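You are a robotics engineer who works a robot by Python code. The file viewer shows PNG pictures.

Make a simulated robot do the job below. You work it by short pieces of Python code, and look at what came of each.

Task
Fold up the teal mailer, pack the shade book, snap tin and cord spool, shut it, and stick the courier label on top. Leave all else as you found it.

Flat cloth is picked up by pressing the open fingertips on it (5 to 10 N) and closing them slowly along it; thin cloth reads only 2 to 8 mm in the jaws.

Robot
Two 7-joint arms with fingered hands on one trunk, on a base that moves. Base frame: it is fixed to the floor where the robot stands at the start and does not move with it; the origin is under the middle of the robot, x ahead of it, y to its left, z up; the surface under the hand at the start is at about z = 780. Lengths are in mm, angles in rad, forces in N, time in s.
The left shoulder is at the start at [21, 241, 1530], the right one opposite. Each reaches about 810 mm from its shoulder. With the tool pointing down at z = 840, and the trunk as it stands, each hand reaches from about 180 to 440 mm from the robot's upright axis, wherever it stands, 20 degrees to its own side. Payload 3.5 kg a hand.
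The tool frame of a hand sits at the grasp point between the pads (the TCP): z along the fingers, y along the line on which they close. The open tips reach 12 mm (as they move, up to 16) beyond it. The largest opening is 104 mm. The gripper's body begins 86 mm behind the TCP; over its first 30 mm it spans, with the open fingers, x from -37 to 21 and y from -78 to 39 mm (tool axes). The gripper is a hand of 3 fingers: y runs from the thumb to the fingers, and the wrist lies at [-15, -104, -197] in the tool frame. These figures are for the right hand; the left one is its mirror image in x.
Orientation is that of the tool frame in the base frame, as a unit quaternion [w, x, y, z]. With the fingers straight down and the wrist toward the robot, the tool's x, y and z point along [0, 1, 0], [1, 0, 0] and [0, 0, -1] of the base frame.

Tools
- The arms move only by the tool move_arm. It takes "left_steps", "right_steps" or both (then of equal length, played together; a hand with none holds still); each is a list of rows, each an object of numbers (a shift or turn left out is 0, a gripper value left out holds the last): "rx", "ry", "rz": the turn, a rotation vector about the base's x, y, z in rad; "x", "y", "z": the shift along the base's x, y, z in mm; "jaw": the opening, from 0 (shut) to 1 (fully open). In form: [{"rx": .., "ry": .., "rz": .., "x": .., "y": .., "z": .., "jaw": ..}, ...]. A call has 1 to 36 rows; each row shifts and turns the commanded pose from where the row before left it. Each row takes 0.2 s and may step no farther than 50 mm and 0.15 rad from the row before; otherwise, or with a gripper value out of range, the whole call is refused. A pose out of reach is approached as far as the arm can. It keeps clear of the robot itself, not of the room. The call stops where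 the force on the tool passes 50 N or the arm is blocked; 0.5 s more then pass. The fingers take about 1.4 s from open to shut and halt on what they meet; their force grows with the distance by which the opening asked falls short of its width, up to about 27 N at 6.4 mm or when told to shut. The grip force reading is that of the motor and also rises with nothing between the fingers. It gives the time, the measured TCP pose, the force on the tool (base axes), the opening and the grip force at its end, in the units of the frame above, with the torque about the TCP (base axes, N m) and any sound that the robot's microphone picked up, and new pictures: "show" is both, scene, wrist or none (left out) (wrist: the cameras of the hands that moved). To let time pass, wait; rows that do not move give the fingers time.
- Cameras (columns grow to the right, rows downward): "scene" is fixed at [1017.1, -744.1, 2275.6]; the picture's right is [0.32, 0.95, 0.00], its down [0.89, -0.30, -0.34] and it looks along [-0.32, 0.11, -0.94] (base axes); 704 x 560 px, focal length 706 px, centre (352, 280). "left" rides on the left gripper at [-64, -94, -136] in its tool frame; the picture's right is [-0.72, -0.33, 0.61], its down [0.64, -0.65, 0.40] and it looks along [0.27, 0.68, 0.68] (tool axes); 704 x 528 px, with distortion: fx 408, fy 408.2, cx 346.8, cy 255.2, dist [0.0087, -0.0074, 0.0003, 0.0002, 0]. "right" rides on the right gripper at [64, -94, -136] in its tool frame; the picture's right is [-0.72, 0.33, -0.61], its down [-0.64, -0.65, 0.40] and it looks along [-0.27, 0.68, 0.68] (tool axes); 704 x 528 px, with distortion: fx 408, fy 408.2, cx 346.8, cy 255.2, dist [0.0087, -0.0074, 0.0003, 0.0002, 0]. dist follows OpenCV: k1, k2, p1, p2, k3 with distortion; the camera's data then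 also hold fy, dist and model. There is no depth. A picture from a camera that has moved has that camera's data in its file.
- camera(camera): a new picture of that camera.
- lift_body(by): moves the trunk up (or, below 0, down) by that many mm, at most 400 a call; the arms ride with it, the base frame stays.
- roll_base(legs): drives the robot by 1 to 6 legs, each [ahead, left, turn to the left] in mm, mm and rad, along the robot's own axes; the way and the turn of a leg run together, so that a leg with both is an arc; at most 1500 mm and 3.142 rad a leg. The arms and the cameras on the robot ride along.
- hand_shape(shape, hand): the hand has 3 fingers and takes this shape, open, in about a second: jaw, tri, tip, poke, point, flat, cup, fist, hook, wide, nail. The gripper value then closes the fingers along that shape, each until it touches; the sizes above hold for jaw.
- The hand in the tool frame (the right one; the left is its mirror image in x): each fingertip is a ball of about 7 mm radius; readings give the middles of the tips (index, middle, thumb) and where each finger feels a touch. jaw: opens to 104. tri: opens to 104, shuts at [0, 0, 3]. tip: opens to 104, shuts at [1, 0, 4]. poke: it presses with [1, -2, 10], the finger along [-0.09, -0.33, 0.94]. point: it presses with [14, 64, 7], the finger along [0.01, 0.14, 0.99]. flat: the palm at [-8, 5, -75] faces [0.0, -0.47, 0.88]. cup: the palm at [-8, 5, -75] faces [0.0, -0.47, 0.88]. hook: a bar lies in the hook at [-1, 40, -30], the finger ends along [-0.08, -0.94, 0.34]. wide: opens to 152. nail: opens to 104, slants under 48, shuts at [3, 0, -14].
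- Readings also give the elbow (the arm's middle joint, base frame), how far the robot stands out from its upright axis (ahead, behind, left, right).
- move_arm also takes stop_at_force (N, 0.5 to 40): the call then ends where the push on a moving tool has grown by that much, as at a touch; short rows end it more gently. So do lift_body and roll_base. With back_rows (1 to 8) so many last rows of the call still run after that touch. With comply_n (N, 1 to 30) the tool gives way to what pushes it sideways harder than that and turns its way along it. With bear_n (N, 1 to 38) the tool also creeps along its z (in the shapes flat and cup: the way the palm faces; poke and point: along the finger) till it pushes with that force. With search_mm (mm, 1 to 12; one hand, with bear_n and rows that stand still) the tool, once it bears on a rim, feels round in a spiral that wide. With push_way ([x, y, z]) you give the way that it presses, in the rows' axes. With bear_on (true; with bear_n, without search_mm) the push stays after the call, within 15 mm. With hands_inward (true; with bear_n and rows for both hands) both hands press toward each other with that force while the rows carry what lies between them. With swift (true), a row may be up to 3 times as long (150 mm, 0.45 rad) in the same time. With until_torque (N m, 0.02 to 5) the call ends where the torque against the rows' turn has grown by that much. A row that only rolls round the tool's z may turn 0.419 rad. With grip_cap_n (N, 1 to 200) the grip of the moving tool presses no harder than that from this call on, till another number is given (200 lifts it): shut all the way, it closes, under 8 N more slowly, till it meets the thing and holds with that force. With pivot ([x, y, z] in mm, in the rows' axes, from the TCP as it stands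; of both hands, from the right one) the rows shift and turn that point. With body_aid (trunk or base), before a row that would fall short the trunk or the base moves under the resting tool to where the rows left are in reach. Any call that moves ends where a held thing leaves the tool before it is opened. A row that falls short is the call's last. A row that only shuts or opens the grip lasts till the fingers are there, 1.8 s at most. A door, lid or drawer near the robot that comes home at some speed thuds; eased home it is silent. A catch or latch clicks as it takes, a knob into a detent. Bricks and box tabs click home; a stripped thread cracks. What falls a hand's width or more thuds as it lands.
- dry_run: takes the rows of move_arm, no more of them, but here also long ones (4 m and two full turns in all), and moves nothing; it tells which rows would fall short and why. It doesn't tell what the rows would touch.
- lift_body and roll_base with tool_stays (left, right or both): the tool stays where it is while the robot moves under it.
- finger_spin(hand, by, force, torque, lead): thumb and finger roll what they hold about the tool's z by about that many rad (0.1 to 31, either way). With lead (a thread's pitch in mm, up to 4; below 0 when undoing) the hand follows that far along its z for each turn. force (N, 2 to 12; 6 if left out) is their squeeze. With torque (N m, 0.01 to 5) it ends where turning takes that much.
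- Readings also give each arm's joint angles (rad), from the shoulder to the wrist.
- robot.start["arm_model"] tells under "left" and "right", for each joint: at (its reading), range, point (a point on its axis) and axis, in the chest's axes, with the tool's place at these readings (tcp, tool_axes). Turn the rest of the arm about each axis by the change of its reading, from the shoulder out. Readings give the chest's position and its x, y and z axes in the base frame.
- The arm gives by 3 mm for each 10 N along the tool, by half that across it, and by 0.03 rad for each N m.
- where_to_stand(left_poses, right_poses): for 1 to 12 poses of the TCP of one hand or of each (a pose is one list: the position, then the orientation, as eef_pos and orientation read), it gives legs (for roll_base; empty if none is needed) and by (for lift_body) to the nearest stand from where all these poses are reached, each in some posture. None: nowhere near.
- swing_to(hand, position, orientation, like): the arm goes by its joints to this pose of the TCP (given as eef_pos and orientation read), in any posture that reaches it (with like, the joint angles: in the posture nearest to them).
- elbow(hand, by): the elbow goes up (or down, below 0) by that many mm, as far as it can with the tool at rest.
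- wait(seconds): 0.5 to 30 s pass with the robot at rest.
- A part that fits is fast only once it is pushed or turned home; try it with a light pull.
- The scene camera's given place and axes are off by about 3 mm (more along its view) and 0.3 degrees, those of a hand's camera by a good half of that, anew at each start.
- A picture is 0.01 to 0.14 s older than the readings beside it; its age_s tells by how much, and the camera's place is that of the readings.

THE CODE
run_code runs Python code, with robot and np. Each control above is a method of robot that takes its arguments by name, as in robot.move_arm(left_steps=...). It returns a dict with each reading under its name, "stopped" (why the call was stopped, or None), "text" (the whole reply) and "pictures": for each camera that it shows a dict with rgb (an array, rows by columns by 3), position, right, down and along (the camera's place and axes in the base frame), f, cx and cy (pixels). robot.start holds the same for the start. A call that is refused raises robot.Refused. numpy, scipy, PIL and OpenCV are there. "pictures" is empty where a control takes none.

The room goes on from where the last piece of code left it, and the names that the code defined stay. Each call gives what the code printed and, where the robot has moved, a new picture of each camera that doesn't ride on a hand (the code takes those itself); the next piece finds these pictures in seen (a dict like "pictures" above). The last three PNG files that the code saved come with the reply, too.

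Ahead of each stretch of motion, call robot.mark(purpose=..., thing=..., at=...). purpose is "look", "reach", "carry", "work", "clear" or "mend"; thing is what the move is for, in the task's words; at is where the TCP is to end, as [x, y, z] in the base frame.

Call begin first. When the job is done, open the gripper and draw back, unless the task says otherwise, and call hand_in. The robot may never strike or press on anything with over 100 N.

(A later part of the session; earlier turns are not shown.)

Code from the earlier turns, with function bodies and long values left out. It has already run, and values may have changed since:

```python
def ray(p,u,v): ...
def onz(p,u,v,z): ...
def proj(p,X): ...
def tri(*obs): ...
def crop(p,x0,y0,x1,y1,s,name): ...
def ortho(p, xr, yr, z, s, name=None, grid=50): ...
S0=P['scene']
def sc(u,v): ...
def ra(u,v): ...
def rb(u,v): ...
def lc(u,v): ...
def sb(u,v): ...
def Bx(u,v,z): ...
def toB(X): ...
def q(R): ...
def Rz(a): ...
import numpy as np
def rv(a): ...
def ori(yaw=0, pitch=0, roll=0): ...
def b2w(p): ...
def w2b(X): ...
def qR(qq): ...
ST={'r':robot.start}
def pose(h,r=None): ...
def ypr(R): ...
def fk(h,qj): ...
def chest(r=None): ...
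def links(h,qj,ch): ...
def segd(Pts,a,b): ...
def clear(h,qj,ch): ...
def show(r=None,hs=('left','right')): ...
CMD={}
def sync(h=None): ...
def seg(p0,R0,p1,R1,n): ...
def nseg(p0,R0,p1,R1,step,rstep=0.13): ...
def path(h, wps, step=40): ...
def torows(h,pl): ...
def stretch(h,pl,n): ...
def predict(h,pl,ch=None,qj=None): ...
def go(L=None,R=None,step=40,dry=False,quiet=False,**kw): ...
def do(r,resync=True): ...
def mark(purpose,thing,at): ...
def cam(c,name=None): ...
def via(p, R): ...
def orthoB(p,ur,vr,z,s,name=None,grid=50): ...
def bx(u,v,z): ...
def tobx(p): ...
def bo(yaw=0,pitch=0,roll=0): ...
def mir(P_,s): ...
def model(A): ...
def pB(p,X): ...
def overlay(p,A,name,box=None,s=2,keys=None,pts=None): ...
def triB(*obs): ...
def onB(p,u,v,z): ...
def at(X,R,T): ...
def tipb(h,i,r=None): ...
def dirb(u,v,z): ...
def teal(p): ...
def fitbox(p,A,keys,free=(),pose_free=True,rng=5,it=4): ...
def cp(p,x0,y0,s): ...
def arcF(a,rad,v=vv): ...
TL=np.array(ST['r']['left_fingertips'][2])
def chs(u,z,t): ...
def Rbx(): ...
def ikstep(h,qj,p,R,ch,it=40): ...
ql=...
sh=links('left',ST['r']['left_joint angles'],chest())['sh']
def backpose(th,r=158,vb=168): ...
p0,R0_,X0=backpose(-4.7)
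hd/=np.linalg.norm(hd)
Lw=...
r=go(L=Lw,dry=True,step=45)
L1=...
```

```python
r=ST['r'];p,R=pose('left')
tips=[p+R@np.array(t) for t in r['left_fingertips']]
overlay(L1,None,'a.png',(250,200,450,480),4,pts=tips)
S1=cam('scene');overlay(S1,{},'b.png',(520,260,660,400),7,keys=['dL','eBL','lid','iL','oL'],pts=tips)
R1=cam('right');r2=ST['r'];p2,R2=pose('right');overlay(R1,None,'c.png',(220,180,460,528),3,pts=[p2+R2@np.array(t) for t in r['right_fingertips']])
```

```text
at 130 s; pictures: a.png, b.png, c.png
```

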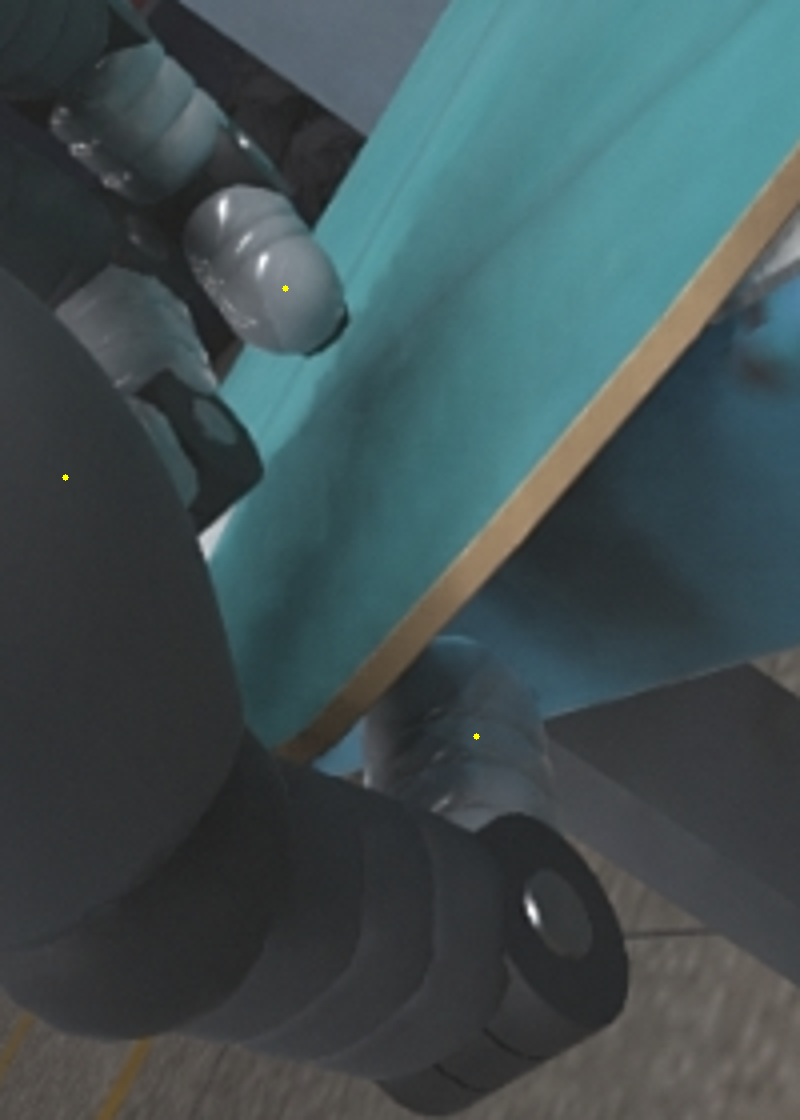

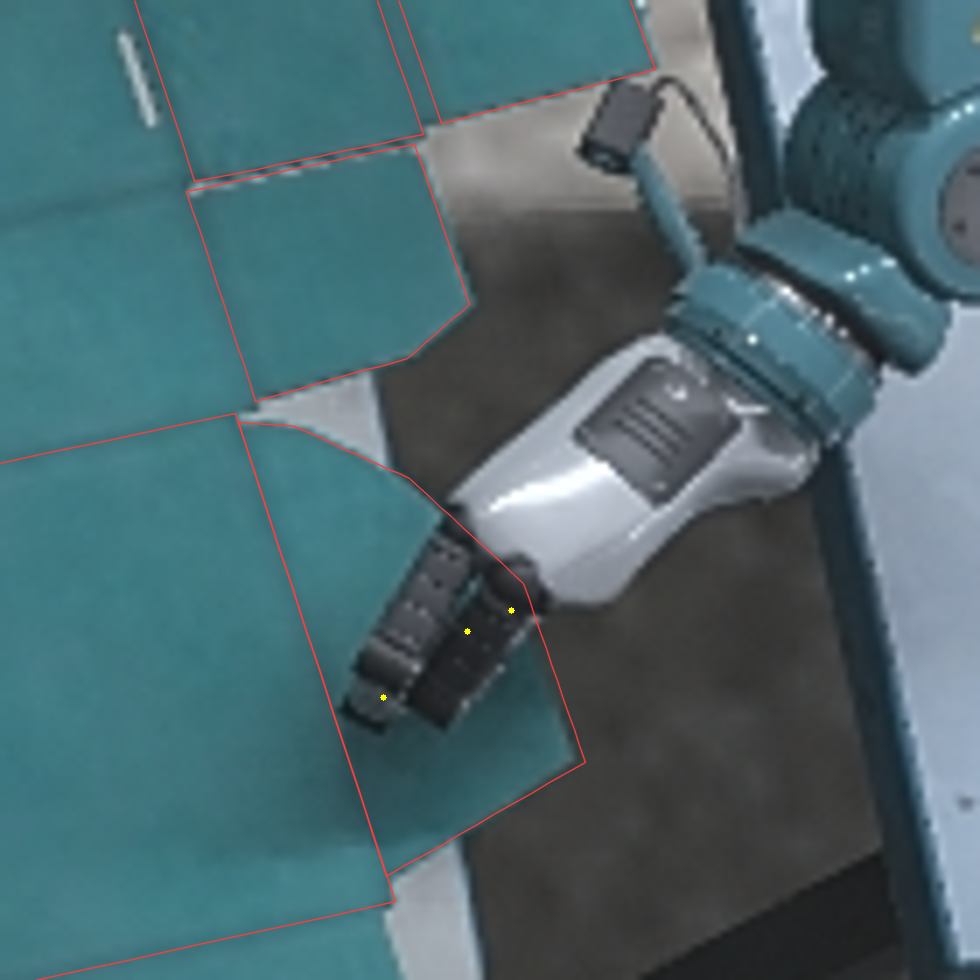

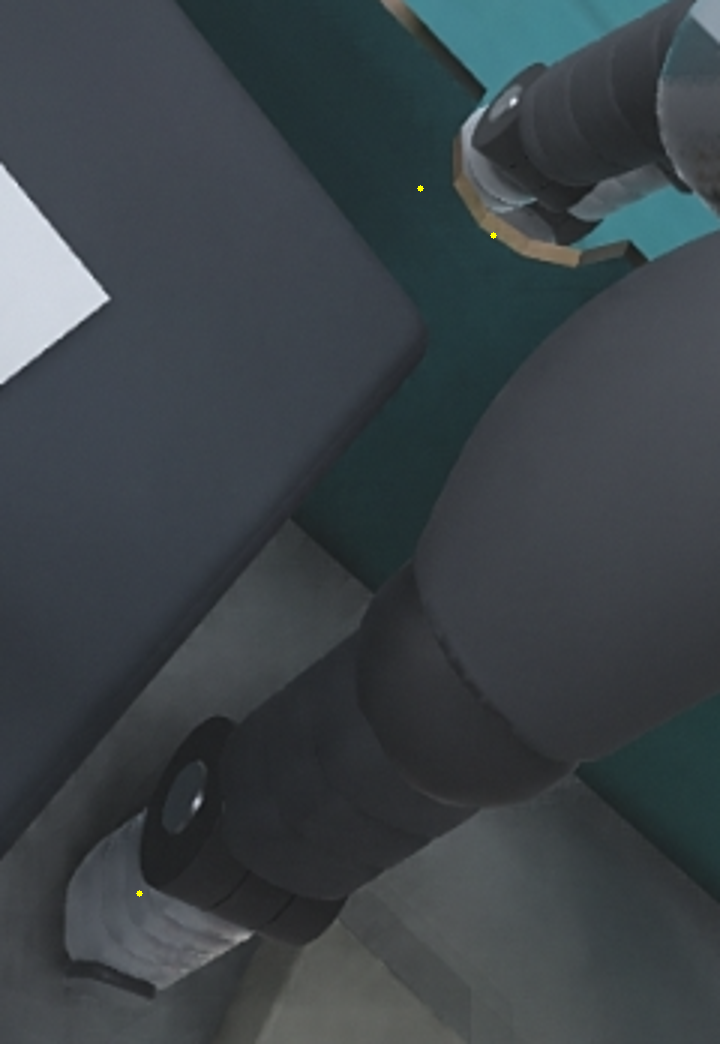

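```python
def bp(t): return backpose(t,158,np.interp(t,[0,25],[167,162]))[:2]
mark('work','back wall of the mailer',bp(26)[0])
r=go(L=[bp(t) for t in np.arange(-1,27,4.5)]+[(None,None)]*2)
print(r['left_fingertips'])
L1=cam('left');overlay(L1,{'B':28},'a.png',None,1.5,keys=['dL','eBL','lid'])
```

```text
t 132.7 stopped: None {}
L [ 97.  422.  854.4] ypr [-67.3  32.   17.2] F [-0.   2.5 -2.9] w 42.2 gf 0.2 nail el [-242.  569. 1094.] clr 455
   tips [[95.0, 403.2, 880.4], [83.5, 447.0, 892.8], [83.6, 451.3, 851.8]] q [1.04, 1.15, -1.34, 0.93, -0.08, 0.96, 0.9]
   extra {'left_mean force': [0.96, 1.91, -2.01], 'left_touch': [None, None, [-2.9, -23.9, -19.2]], 'right_mean force': [-0.89, -1.16, 21.32], 'right_still pressing with': 22, 'right_touch': [None, [-10.2, 63.2, 11.2], None], "left joints allow a turn about the tool's z of": [0.873, -0.873], 'stops so far': 1}
[[-1.0, 28.6, -14.6], [8.7, -4.2, -46.8], [-1.7, -28.5, -15.2]]
at 133 s; pictures: scene, a.png
```

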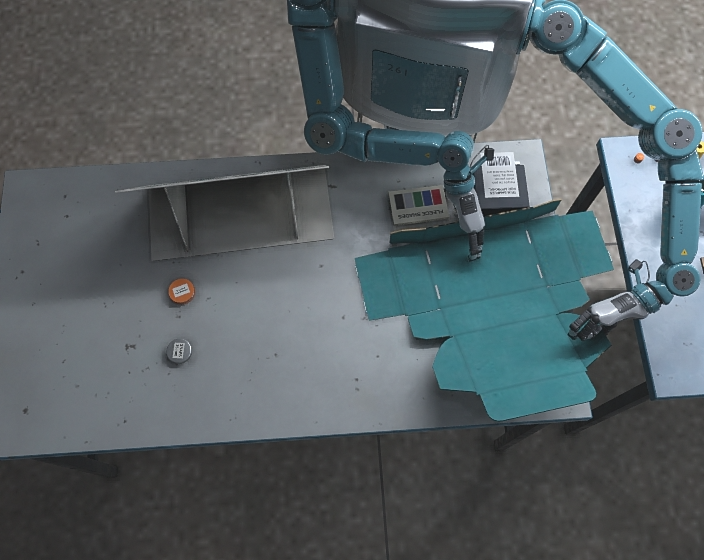

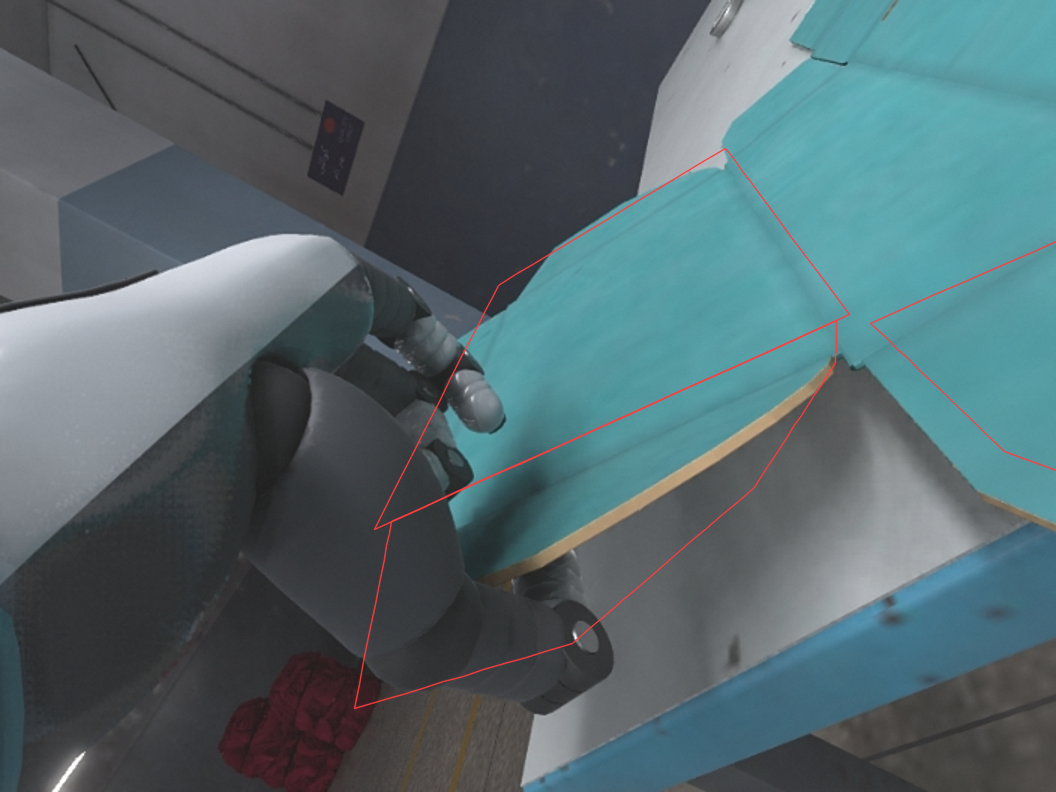

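```python
def bp(t): return backpose(t,np.interp(t,[26,60],[158,160]),np.interp(t,[26,40],[162,164]))[:2]
mark('work','back wall of the mailer',bp(86)[0])
r=go(L=[bp(t) for t in np.arange(31,87,5)]+[(None,None)]*2)
L1=cam('left');overlay(L1,{'B':77,'dL':35},'a.png',None,1.5,keys=['dL','eBL','lid'])
S1=cam('scene');overlay(S1,{'B':77,'dL':35,'F':88},'b.png',(340,140,660,400),3)
```

```text
t 136.0 stopped: None {}
L [-40.7 398.9 938.8] ypr [-89.1  21.8  39.7] F [1.4 1.5 0.4] w 42.2 gf 0.1 nail el [-355.  639. 1196.] clr 455
   tips [[-56.6, 377.5, 956.8], [-61.2, 419.9, 976.6], [-46.4, 431.9, 939.1]] q [1.03, 1.72, -1.39, 1.85, -0.09, 0.69, 0.5]
   extra {'left_mean force': [1.52, 0.62, -0.52], 'left_touch': [None, None, [-8.3, -24.3, -18.5]], 'right_mean force': [1.35, -1.13, 20.78], 'right_still pressing with': 22, 'right_touch': [None, [-9.8, 61.5, 10.9], None], "left joints allow a turn about the tool's z of": [3.316, -2.269], 'stops so far': 1}
at 136 s; pictures: scene, a.png, b.png
```

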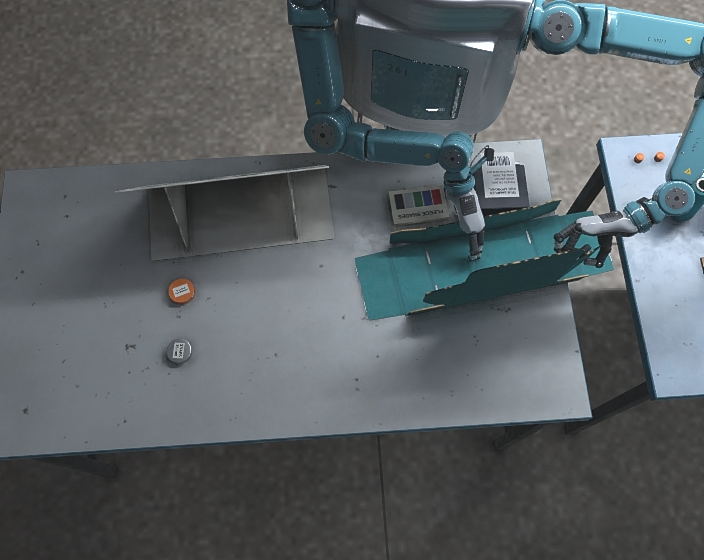

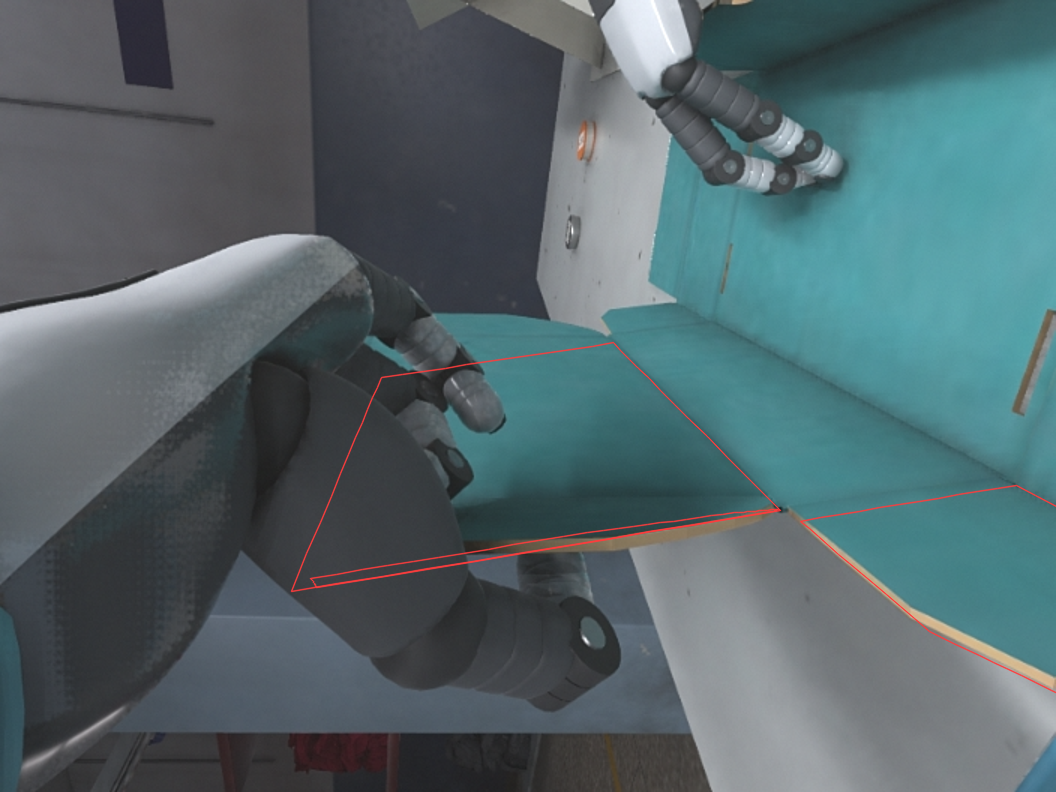

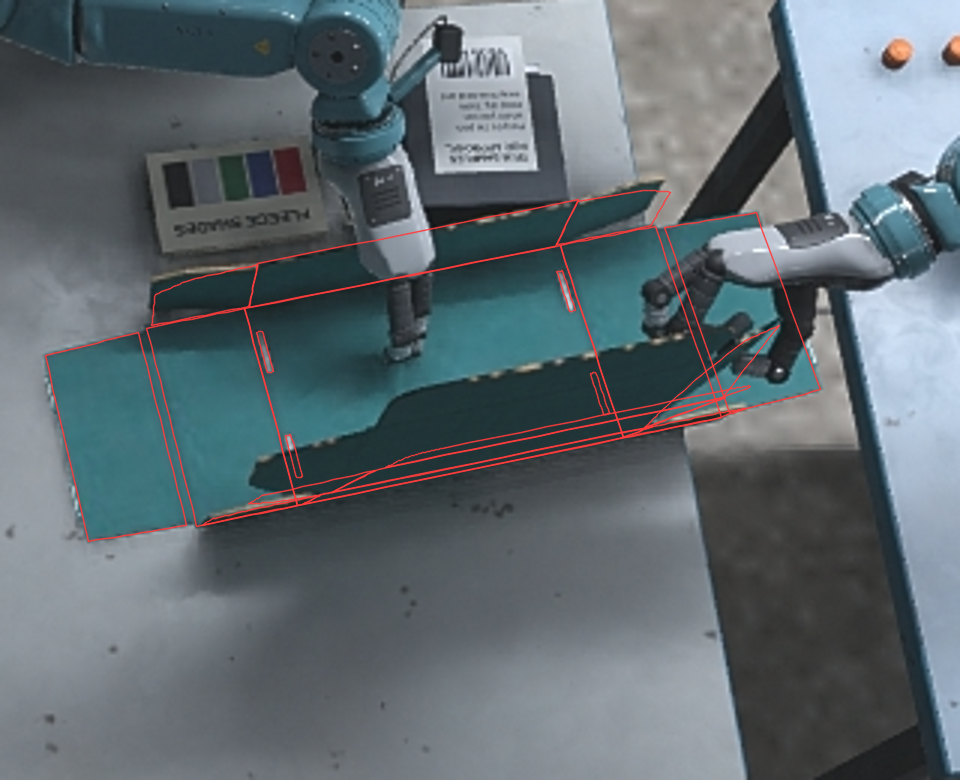

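```python
mark('work','back wall of the mailer',bp(131)[0])
r=go(L=[bp(t) for t in np.arange(91,132,5)]+[(None,None)]*2)
L1=cam('left');overlay(L1,{'B':120,'lid':11,'dL':25},'a.png',None,1.5,keys=['dL','eBL','lid','B'])
S1=cam('scene');overlay(S1,{'B':120,'lid':11,'dL':25,'F':88},'b.png',(340,100,660,360),3,keys=['dL','eBL','lid','B','tuck','dR','eBR'])
```

```text
t 138.3 stopped: None {}
L [-155.7  377.1  897.7] ypr [-104.7    4.8   65.9] F [ 3.2 -0.5 -0.4] w 42.4 gf 0.0 nail el [-456.  647. 1181.] clr 452
   tips [[-178.0, 354.7, 903.7], [-191.2, 393.8, 925.5], [-159.2, 408.7, 902.6]] q [1.52, 2.0, -2.25, 2.25, 0.29, 0.48, -0.72]
   extra {'left_mean force': [3.26, -1.23, -0.16], 'left_touch': [None, [11.9, -8.9, -42.9], [-5.8, -24.2, -11.2]], 'right_mean force': [1.28, -0.47, 21.5], 'right_still pressing with': 22, 'right_touch': [None, [-9.3, 61.2, 10.6], None], "left joints allow a turn about the tool's z of": [0.873, -2.793], 'stops so far': 1}
at 138 s; pictures: scene, a.png, b.png
```

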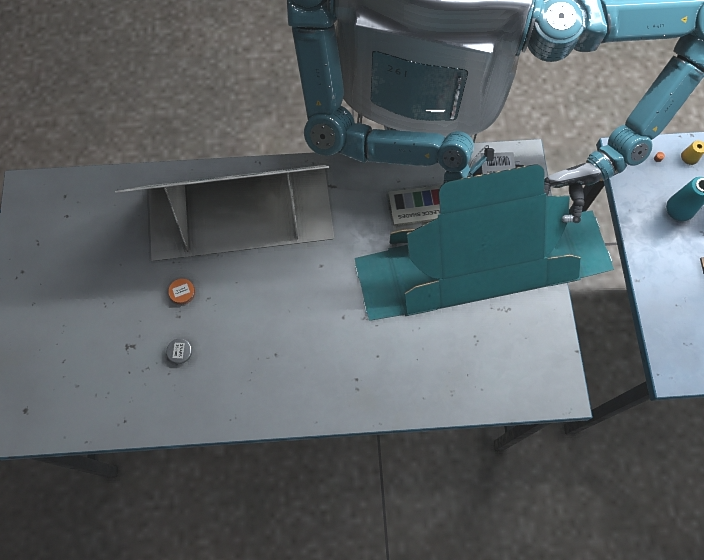

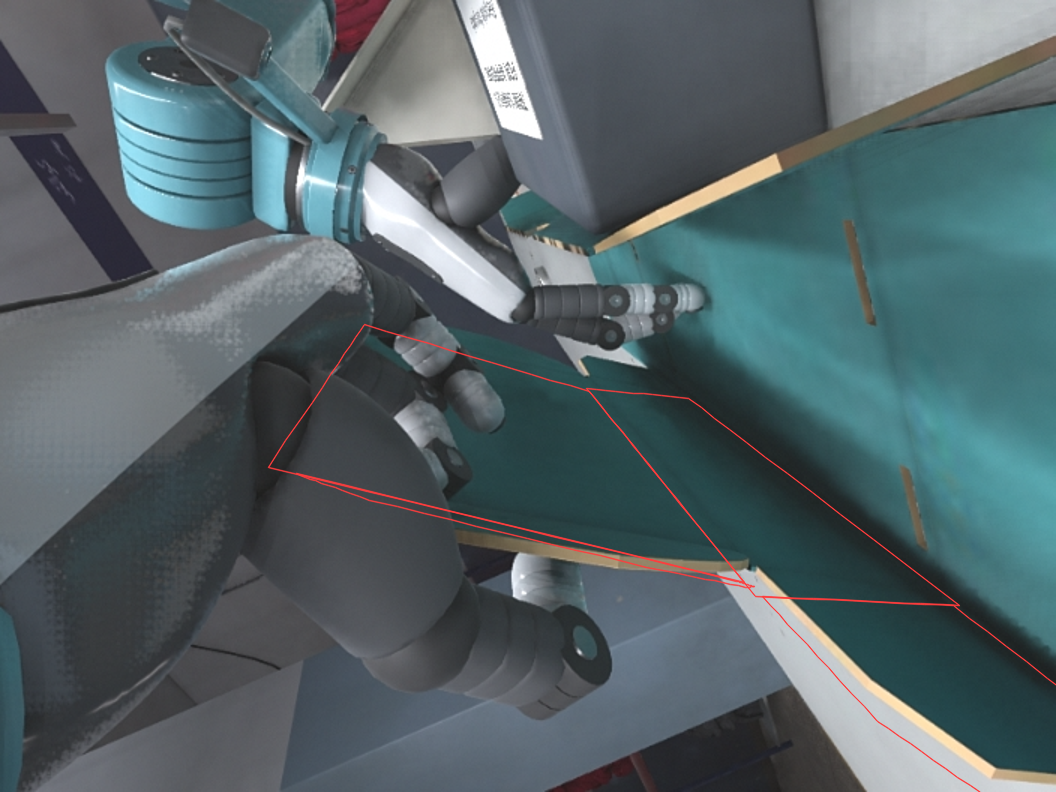

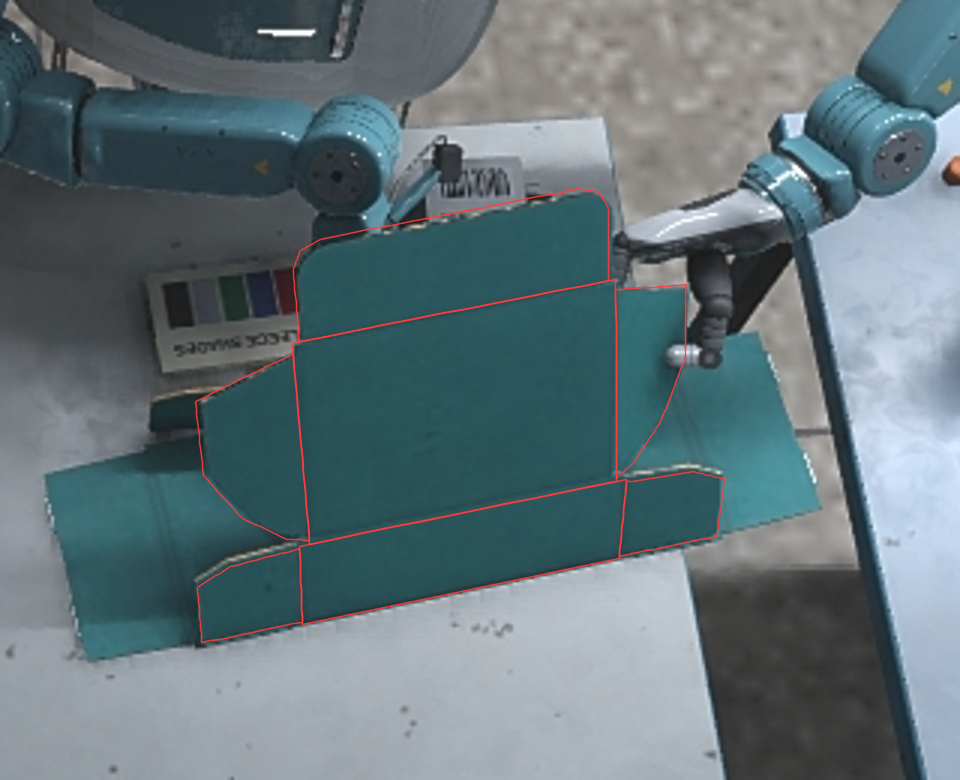

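```python
def backpose(th,r=158,vb=168):
    yw=np.interp(th,[-5,10,45,90,135],[-60,-68,-90,-98,-100]);ro=np.interp(th,[0,45,90,131,141],[12,22,42,67.5,82])
    R=Rbx()@rv([0,-np.radians(ro),0])@ori(yw,28)
    X=bx(81+r*np.cos(np.radians(th)),vb,781.2+r*np.sin(np.radians(th)))
    return at(X,R,TL),R,X
mark('work','back wall of the mailer',bp(141)[0])
r=go(L=[bp(t) for t in (134.5,138,141)]+[(None,None)]*3)
L1=cam('left');overlay(L1,{'B':131,'lid':8,'dL':25},'a.png',None,1.5,keys=['dL','eBL','lid','B'])
S1=cam('scene');overlay(S1,{'B':131,'lid':8,'dL':25,'F':88},'b.png',(340,100,660,360),3,keys=['dL','eBL','lid','B','tuck','dR','eBR'])
```

```text
t 140.0 stopped: None {}
L [-174.1  372.4  877.6] ypr [-132.9  -24.8   77.2] F [ 1.3 -2.1  5.5] w 42.0 gf 0.0 nail el [-435.  648. 1166.] clr 455
   tips [[-197.0, 349.9, 876.9], [-215.4, 389.0, 894.6], [-179.6, 404.5, 880.5]] q [1.59, 1.9, -2.57, 2.18, 0.68, 0.65, -1.49]
   extra {'left_mean force': [0.68, -2.32, 3.8], 'left_touch': [None, [12.0, -9.4, -42.3], [-8.2, -24.5, -12.3]], 'right_mean force': [2.24, -0.82, 20.72], 'right_still pressing with': 22, 'right_touch': [None, [-9.8, 61.4, 10.8], None], "left joints allow a turn about the tool's z of": [0.873, -3.665], 'stops so far': 1}
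at 140 s; pictures: scene, a.png, b.png
```

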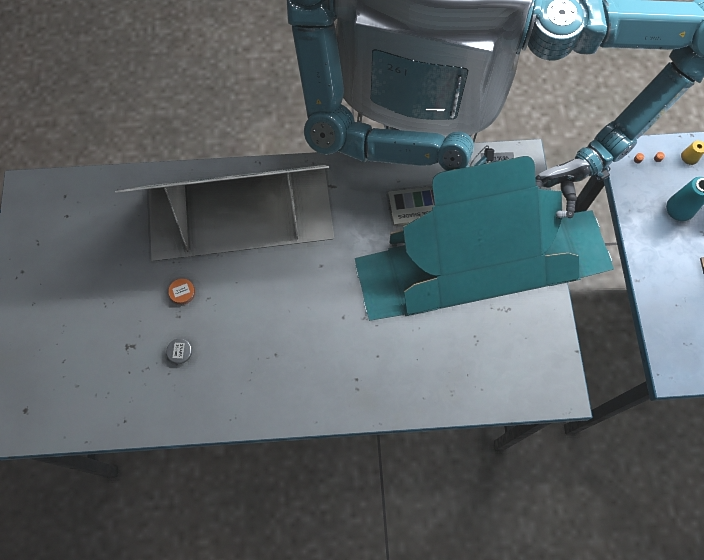

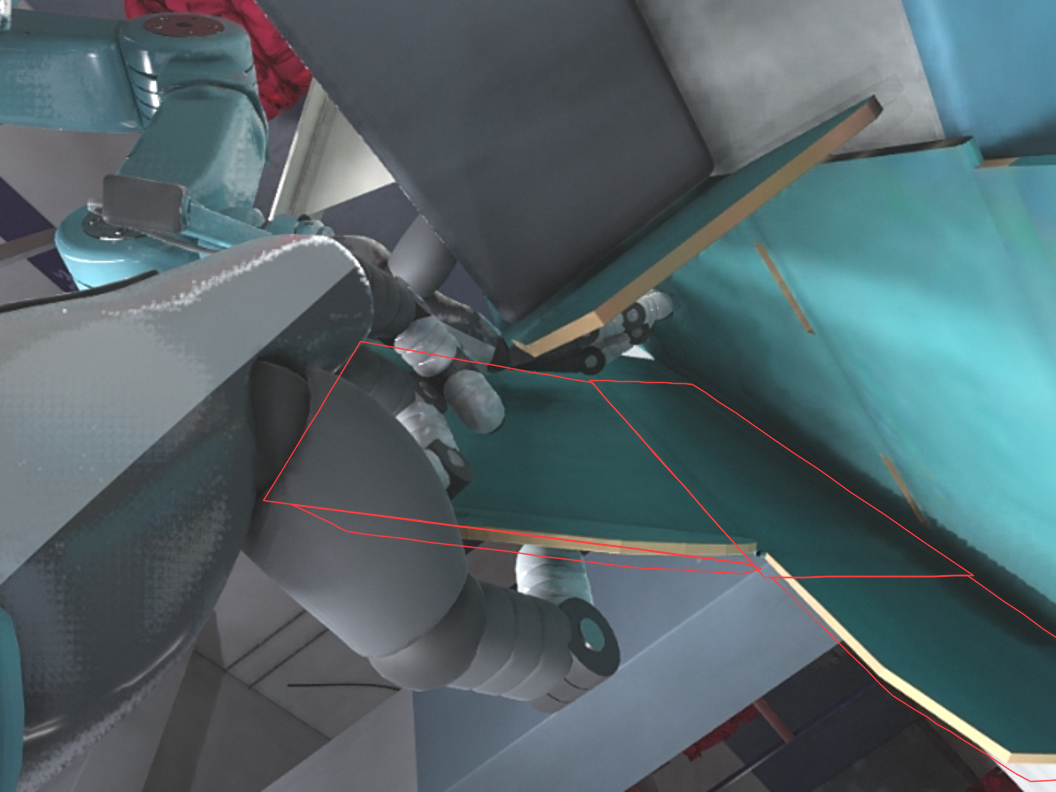

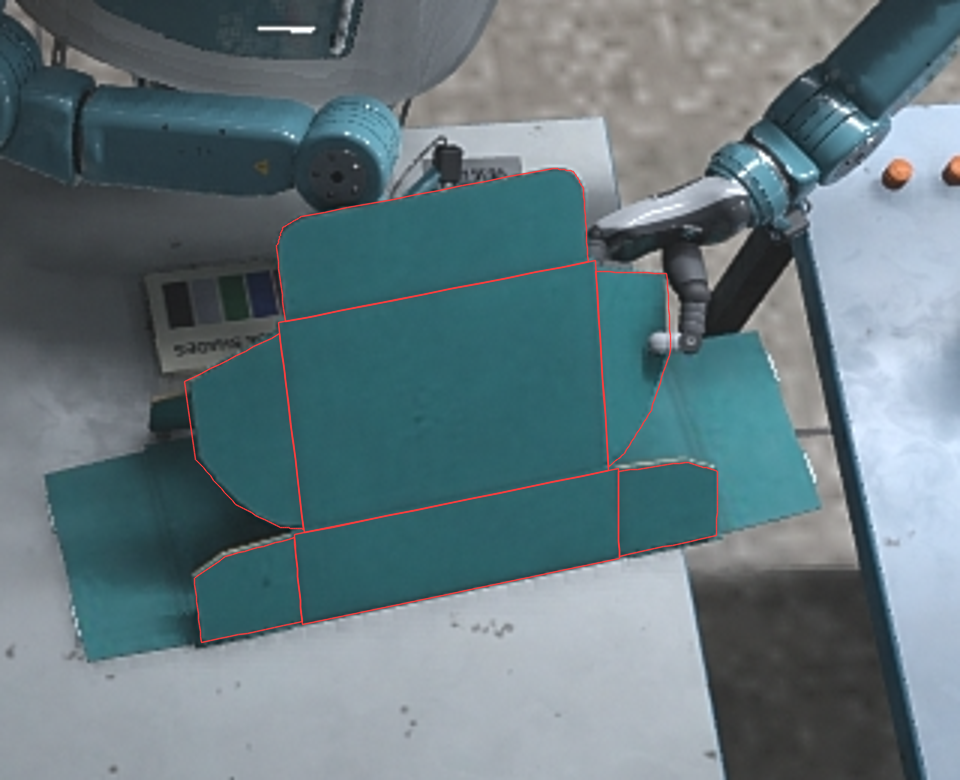

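```python
mark('clear','back wall of the mailer',bp(76)[0])
r=go(L=[bp(t) for t in np.arange(137,75,-6)]+[(None,None)]*2)
L1=cam('left');overlay(L1,{'B':72,'lid':2,'dL':15},'a.png',None,1.5,keys=['dL','eBL','lid','B'])
```

```text
t 143.9 stopped: None {}
L [-13.6 402.  935.8] ypr [-86.7  23.8  35.8] F [0.6 0.6 0.1] w 42.0 gf 0.0 nail el [-334.  635. 1183.] clr 455
   tips [[-27.8, 380.8, 955.4], [-32.4, 422.9, 973.9], [-17.4, 435.0, 937.0]] q [0.73, 1.64, -1.06, 1.71, -0.11, 0.75, 0.61]
   extra {'left_mean force': [0.2, -0.07, -0.22], 'right_mean force': [0.97, -0.55, 22.55], 'right_still pressing with': 22, 'right_touch': [None, [-10.1, 62.6, 12.5], None], "left joints allow a turn about the tool's z of": [3.491, -2.094], 'stops so far': 1}
at 144 s; pictures: scene, a.png
```

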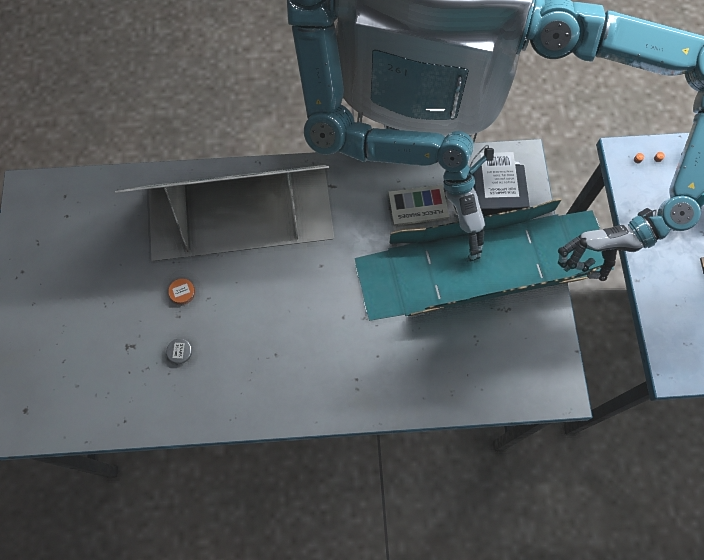

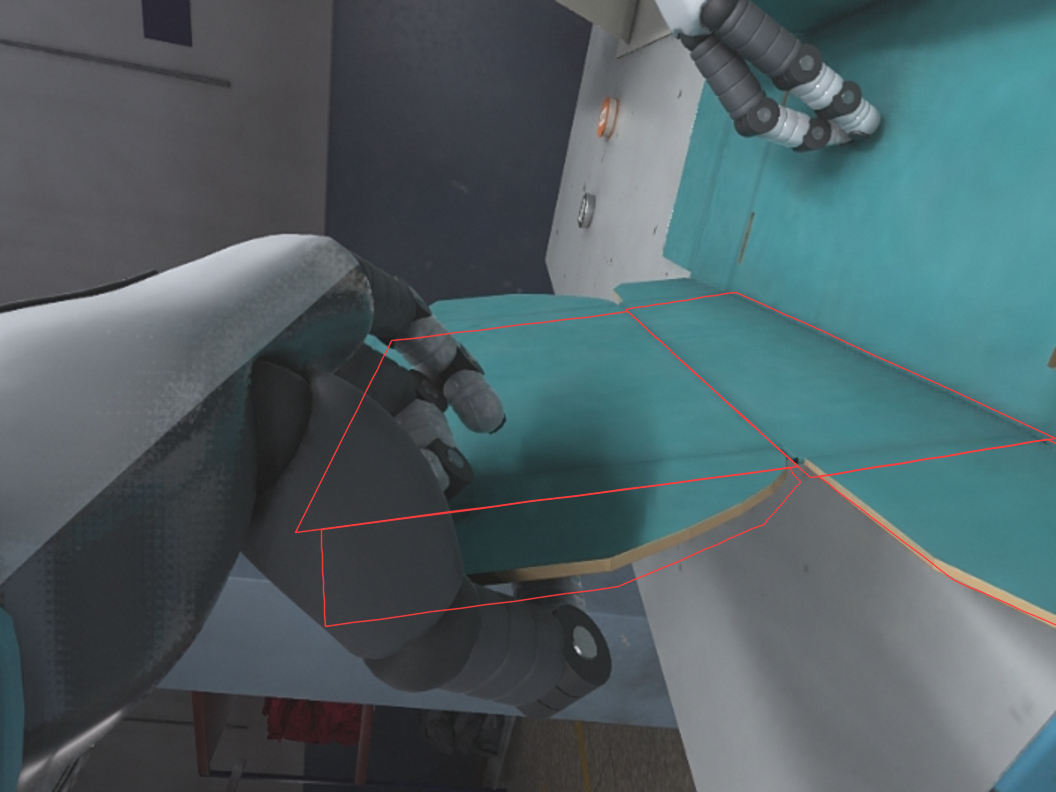

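```python
for n,(u,v,z) in dict(coneb=(680,210,780),conet=(701,186,880),or1=(639,158,795),or2=(660,157,795),yel=(690,155,780)).items(): print(n,onB(S0,u,v,z).round())
sync('left')
IL=np.array([-5.5,33,4.])
def earB(phi,beta,l=61,s=38,sg=1,off=8):
    b=np.radians(beta);f=np.radians(phi);n=np.array([-np.sin(b),0,np.cos(b)]);e=np.array([0,sg,0.])
    P_=np.array([81,122.5*sg,781.2])+s*np.array([np.cos(b),0,np.sin(b)])+l*(np.cos(f)*e+np.sin(f)*n)+off*(np.sin(f)*e-np.cos(f)*n)
    return P_
def earF(phi,beta,l=61,s=38,sg=1,off=8):
    P_=earB(phi,beta,l,s,sg,off);P_[0]*=-1;return P_
Re=bo(-20,5,-14);print(ypr(Re),Re@np.array([0,0,-1]))
p,R=CMD['left']
W1=(p+dirb(-5,75,-5),R)
W2=(at(bx(108,245,860),Re,IL),Re)
mark('reach','back left ear of the mailer',at(bx(*earB(-5,74)),Re,IL))
go(L=[W1,W2,(at(bx(112,222,822),Re,IL),Re),(at(bx(*earB(-6,74)),Re,IL),Re)],dry=True)
go(L=[W1,W2],step=30)
do(robot.hand_shape(shape='jaw',hand='left'),False)
go(L=[(at(bx(113,222,822),Re,IL),Re,0.5,12),(at(bx(*earB(-8,74)),Re,IL),Re,0.5,12)])
print(ST['r']['left_fingertips'],tipb('left',0))
L1=cam('left');overlay(L1,{'B':74,'lid':2,'dL':15},'a.png',None,1.5,keys=['dL','eBL','lid','B'])
```

```text
coneb [-229.  724.  780.]
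conet [-240.  729.  880.]
or1 [-361.  645.  795.]
or2 [-362.  695.  795.]
yel [-374.  776.  780.]
[ -9.5   5.  -14. ] [-0.04621585  0.25207509  0.96660346]
left pred clr [455, 455, 455, 455, 455, 455, 455, 455, 455, 455, 455, 455, 455, 455, 455, 455, 455, 455, 455] maxerr 0 elbow [-364.  641. 1176.] q [ 1.3   1.7  -1.89  1.96  0.44 -0.19  1.35] sh-wr 370
19 rows; every row is in reach
left fingertips at the last pose, as now bent (base frame): [[683.0, -92.0, 829.0], [660.0, -61.0, 855.0], [632.0, -67.0, 825.0]]
t 147.6 stopped: None {}
L [-78.7 524.3 858.8] ypr [ -9.1   4.8 -14.2] F [-0.6 -0.4 -0.1] w 42.0 gf 0.2 nail el [-363.  636. 1248.] clr 455
   tips [[-51.3, 523.2, 875.5], [-83.0, 544.4, 901.4], [-108.6, 531.5, 871.4]] q [0.52, 1.9, -1.23, 1.92, 0.84, 0.1, 1.09]
   extra {'right_still pressing with': 22, 'right_touch': [None, [-10.7, 62.5, 10.9], None], "left joints allow a turn about the tool's z of": [6.283, -2.793], 'stops so far': 1}
t 148.5 stopped: None {}
L [-78.6 524.4 859.1] ypr [ -9.5   5.  -14.1] F [ 0.3 -0.   0.2] w 92.8 gf 0.1 jaw el [-368.  634. 1250.] clr 455
   tips [[-23.5, 509.3, 863.3], [-24.7, 526.6, 857.2], [-136.4, 531.5, 852.6]] q [0.52, 1.9, -1.23, 1.92, 0.84, 0.1, 1.08]
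R [-179.6  213.6  793.2] ypr [15.2  1.2  0.1] F [ 1.3 -0.6 21.5] w 103.9 gf 0.2 jaw el [-367.  -92.  947.] clr 33
   tips [[-123.8, 234.7, 791.1], [-119.3, 218.1, 790.2], [-236.3, 197.8, 789.3]] q [0.79, -0.16, -1.44, 1.6, 0.07, -1.44, 1.02]
   extra {'right_still pressing with': 22, 'right_touch': [None, [-9.7, 62.1, 11.1], None], 'stops so far': 1}
t 150.7 stopped: None {}
L [-67.3 469.7 813.6] ypr [ -8.2   5.  -13.6] F [ 2.1 13.4  3. ] w 52.3 gf 0.1 jaw el [-369.  641. 1174.] clr 455
   tips [[-35.3, 462.4, 813.2], [-32.5, 475.2, 809.5], [-101.4, 472.9, 808.6]] q [1.42, 1.71, -2.0, 1.95, 0.47, -0.19, 1.32]
   extra {'left_touch': [[-8.0, 34.3, 4.7], None, None], 'right_still pressing with': 22, 'right_touch': [None, [-10.0, 58.4, 11.7], None], "left joints allow a turn about the tool's z of": [0.0, -2.618], 'stops so far': 1}
[[-2.5, 32.5, 3.9], [11.0, 33.4, 4.5], [-0.5, -34.5, 2.3]] [109.3 194.  813.2]
at 151 s; pictures: scene, a.png
```

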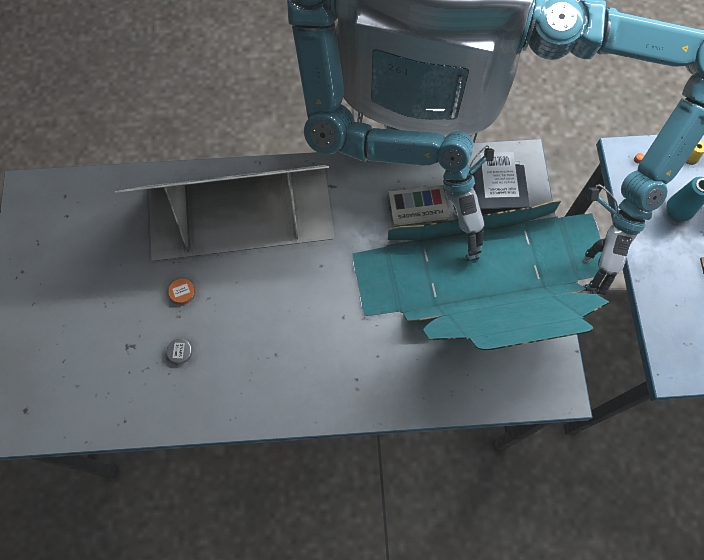

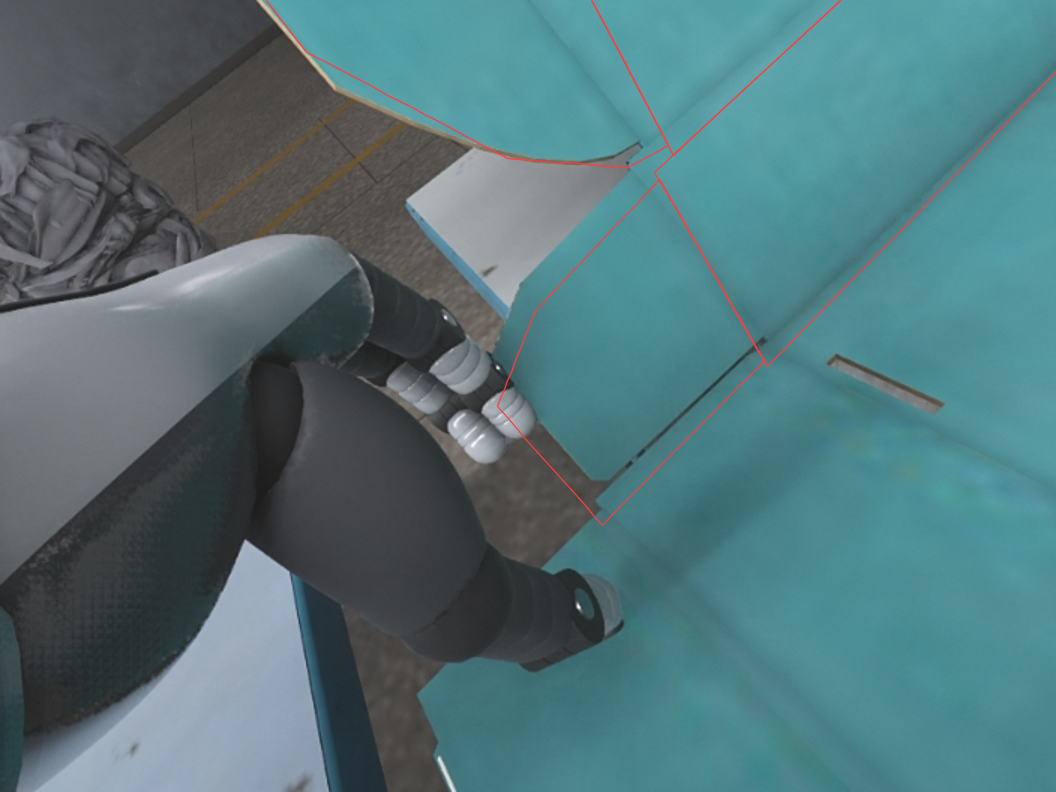

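```python
p,R=CMD['left']
mark('mend','back left ear of the mailer',p+dirb(0,32,0))
go(L=[(p+dirb(0,32,0),None)],step=12)
S1=cam('scene');L1=cam('left')
fitbox(S1,{},['iR','iL','oR'],rng=6);fitbox(S1,{},['iR','iL','oR'],rng=3)
A=fitbox(S1,{'B':58,'lid':0,'dL':15},['tuck','dR','eBR'],free=['B'],pose_free=False,rng=8)
overlay(S1,A|{'F':88},'b.png',(340,160,660,400),4);overlay(L1,A,'a.png',None,1.5,keys=['dL','eBL','lid','B','oL'])
```

```text
t 151.8 stopped: None {}
L [-74.2 492.7 811.2] ypr [ -9.3   5.1 -14.1] F [ 0.7  0.6 -0.3] w 52.4 gf 0.1 jaw el [-368.  643. 1184.] clr 455
   tips [[-41.7, 481.2, 811.4], [-39.3, 497.5, 807.0], [-108.2, 496.5, 806.1]] q [1.21, 1.74, -1.84, 1.9, 0.64, -0.07, 1.14]
   extra {'right_still pressing with': 22, 'right_touch': [None, [-8.1, 60.1, 12.0], None], "left joints allow a turn about the tool's z of": [0.0, -2.793], 'stops so far': 1}
fit [-110.7  245.3] 8.71 {} n 34 rms 0.67
fit [-110.   245.1] 8.49 {} n 34 rms 0.5
fit [-110.   245.1] 8.49 {'B': np.float64(55.7)} n 75 rms 0.86
at 152 s; pictures: scene, b.png, a.png
```

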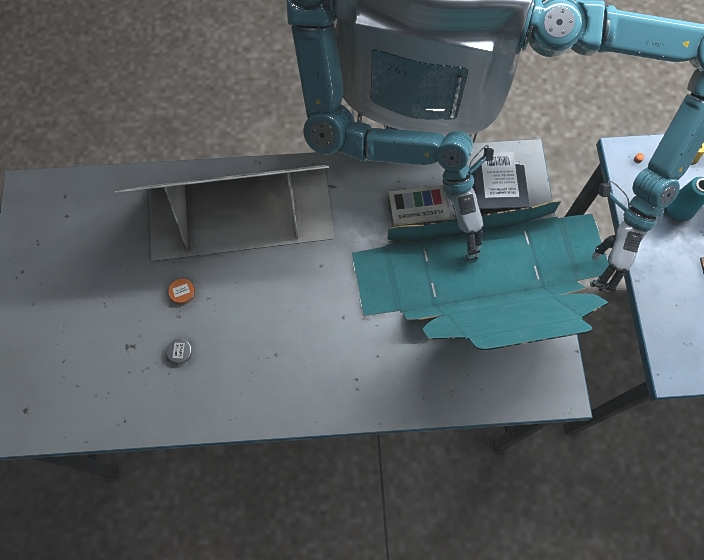

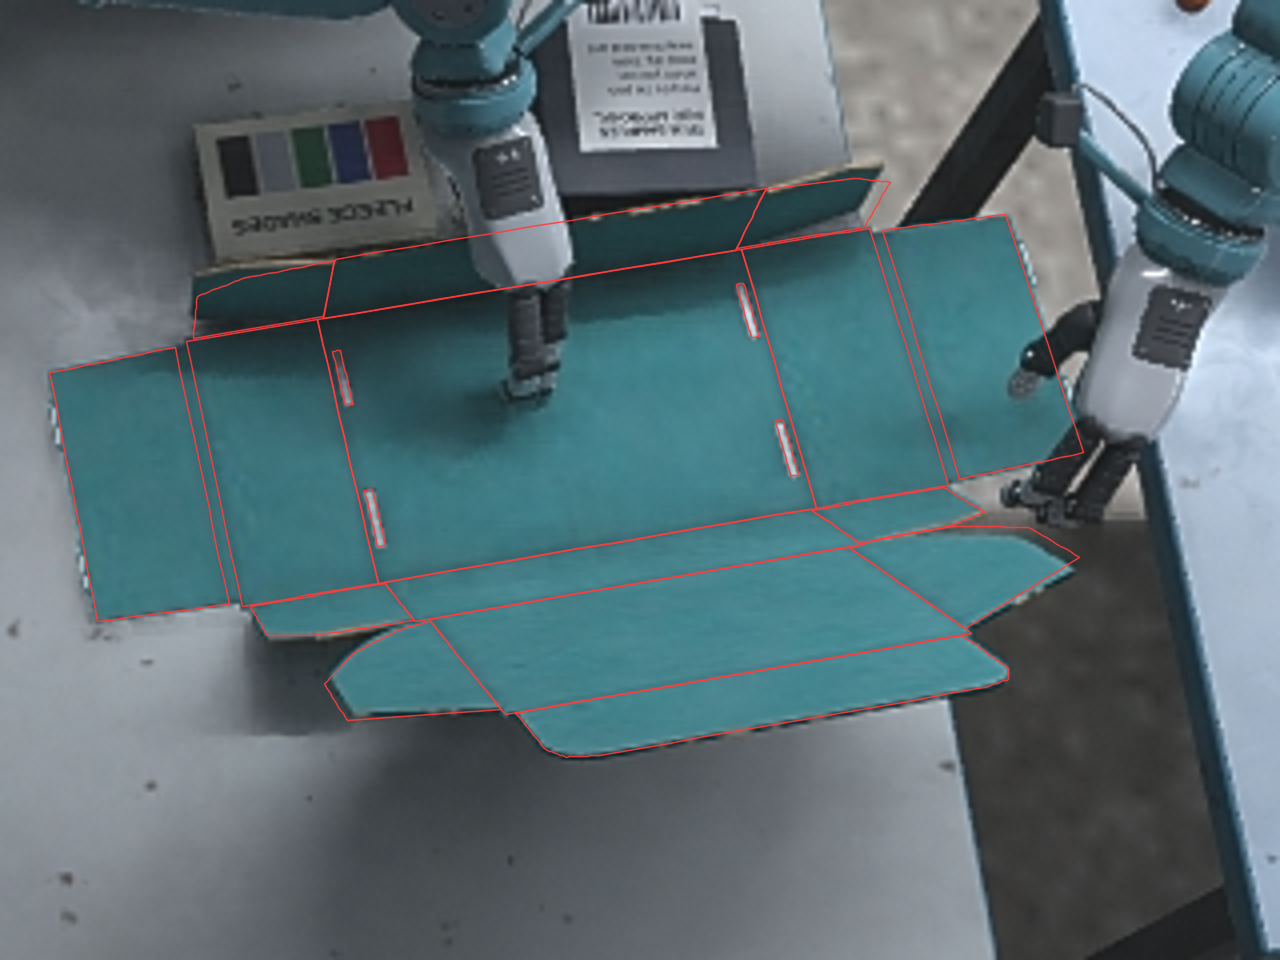

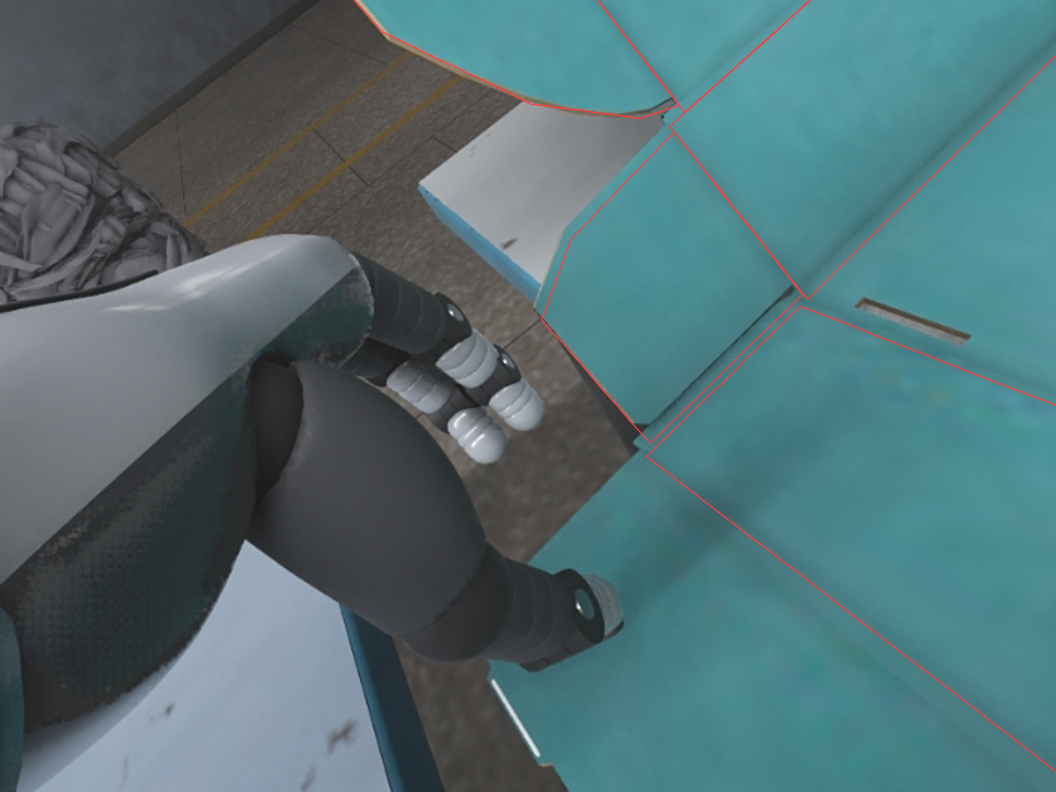

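```python
sync('left');IL=np.array(ST['r']['left_fingertips'][0]);Re=bo(-18,3,-12)
def I_(u,v,h,R=None): R=Re if R is None else R; return (at(bx(u,v,781.2+h),R,IL),R)
mark('reach','back left ear of the mailer',I_(131,184,28)[0])
go(L=[I_(131,212,28),I_(131,184,28)],step=12)
L1=cam('left','l.png')
mark('work','back left ear of the mailer',I_(49,174,34)[0])
if np.linalg.norm(ST['r']['left_ft_force'])<3:
    go(L=[I_(111,184,30),I_(82,184,32),I_(49,173,34)],step=10)
    L1=cam('left');overlay(L1,{'B':88,'eBL':40,'dL':15},'a.png',None,1.5,keys=['dL','eBL','lid','B'])
```

```text
t 154.2 stopped: None {}
L [-39.6 458.3 810.7] ypr [ -9.3   3.  -11.8] F [-0.2  0.2  0.2] w 52.4 gf 0.0 jaw el [-336.  635. 1169.] clr 455
   tips [[-7.2, 446.5, 809.4], [-4.8, 462.9, 805.7], [-73.7, 462.5, 806.8]] q [0.99, 1.61, -1.53, 1.88, 0.76, -0.24, 1.06]
   extra {'right_still pressing with': 22, 'right_touch': [None, [-8.5, 61.2, 12.5], None], "left joints allow a turn about the tool's z of": [0.0, -2.793], 'stops so far': 1}
t 156.7 stopped: None {}
L [-120.   436.8  816.8] ypr [ -9.3   3.  -11.8] F [ 1.4 -0.3  0.6] w 51.9 gf 0.1 jaw el [-373.  644. 1191.] clr 455
   tips [[-87.6, 425.0, 815.5], [-85.3, 441.5, 811.8], [-154.1, 441.1, 812.9]] q [1.14, 1.76, -1.81, 2.18, 0.13, -0.34, 1.62]
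   extra {'left_touch': [[-10.8, 29.8, 4.1], None, None], 'right_still pressing with': 22, 'right_touch': [None, [-9.3, 63.5, 11.2], None], "left joints allow a turn about the tool's z of": [5.76, -2.094], 'stops so far': 1}
at 157 s; pictures: scene, l.png, a.png
```

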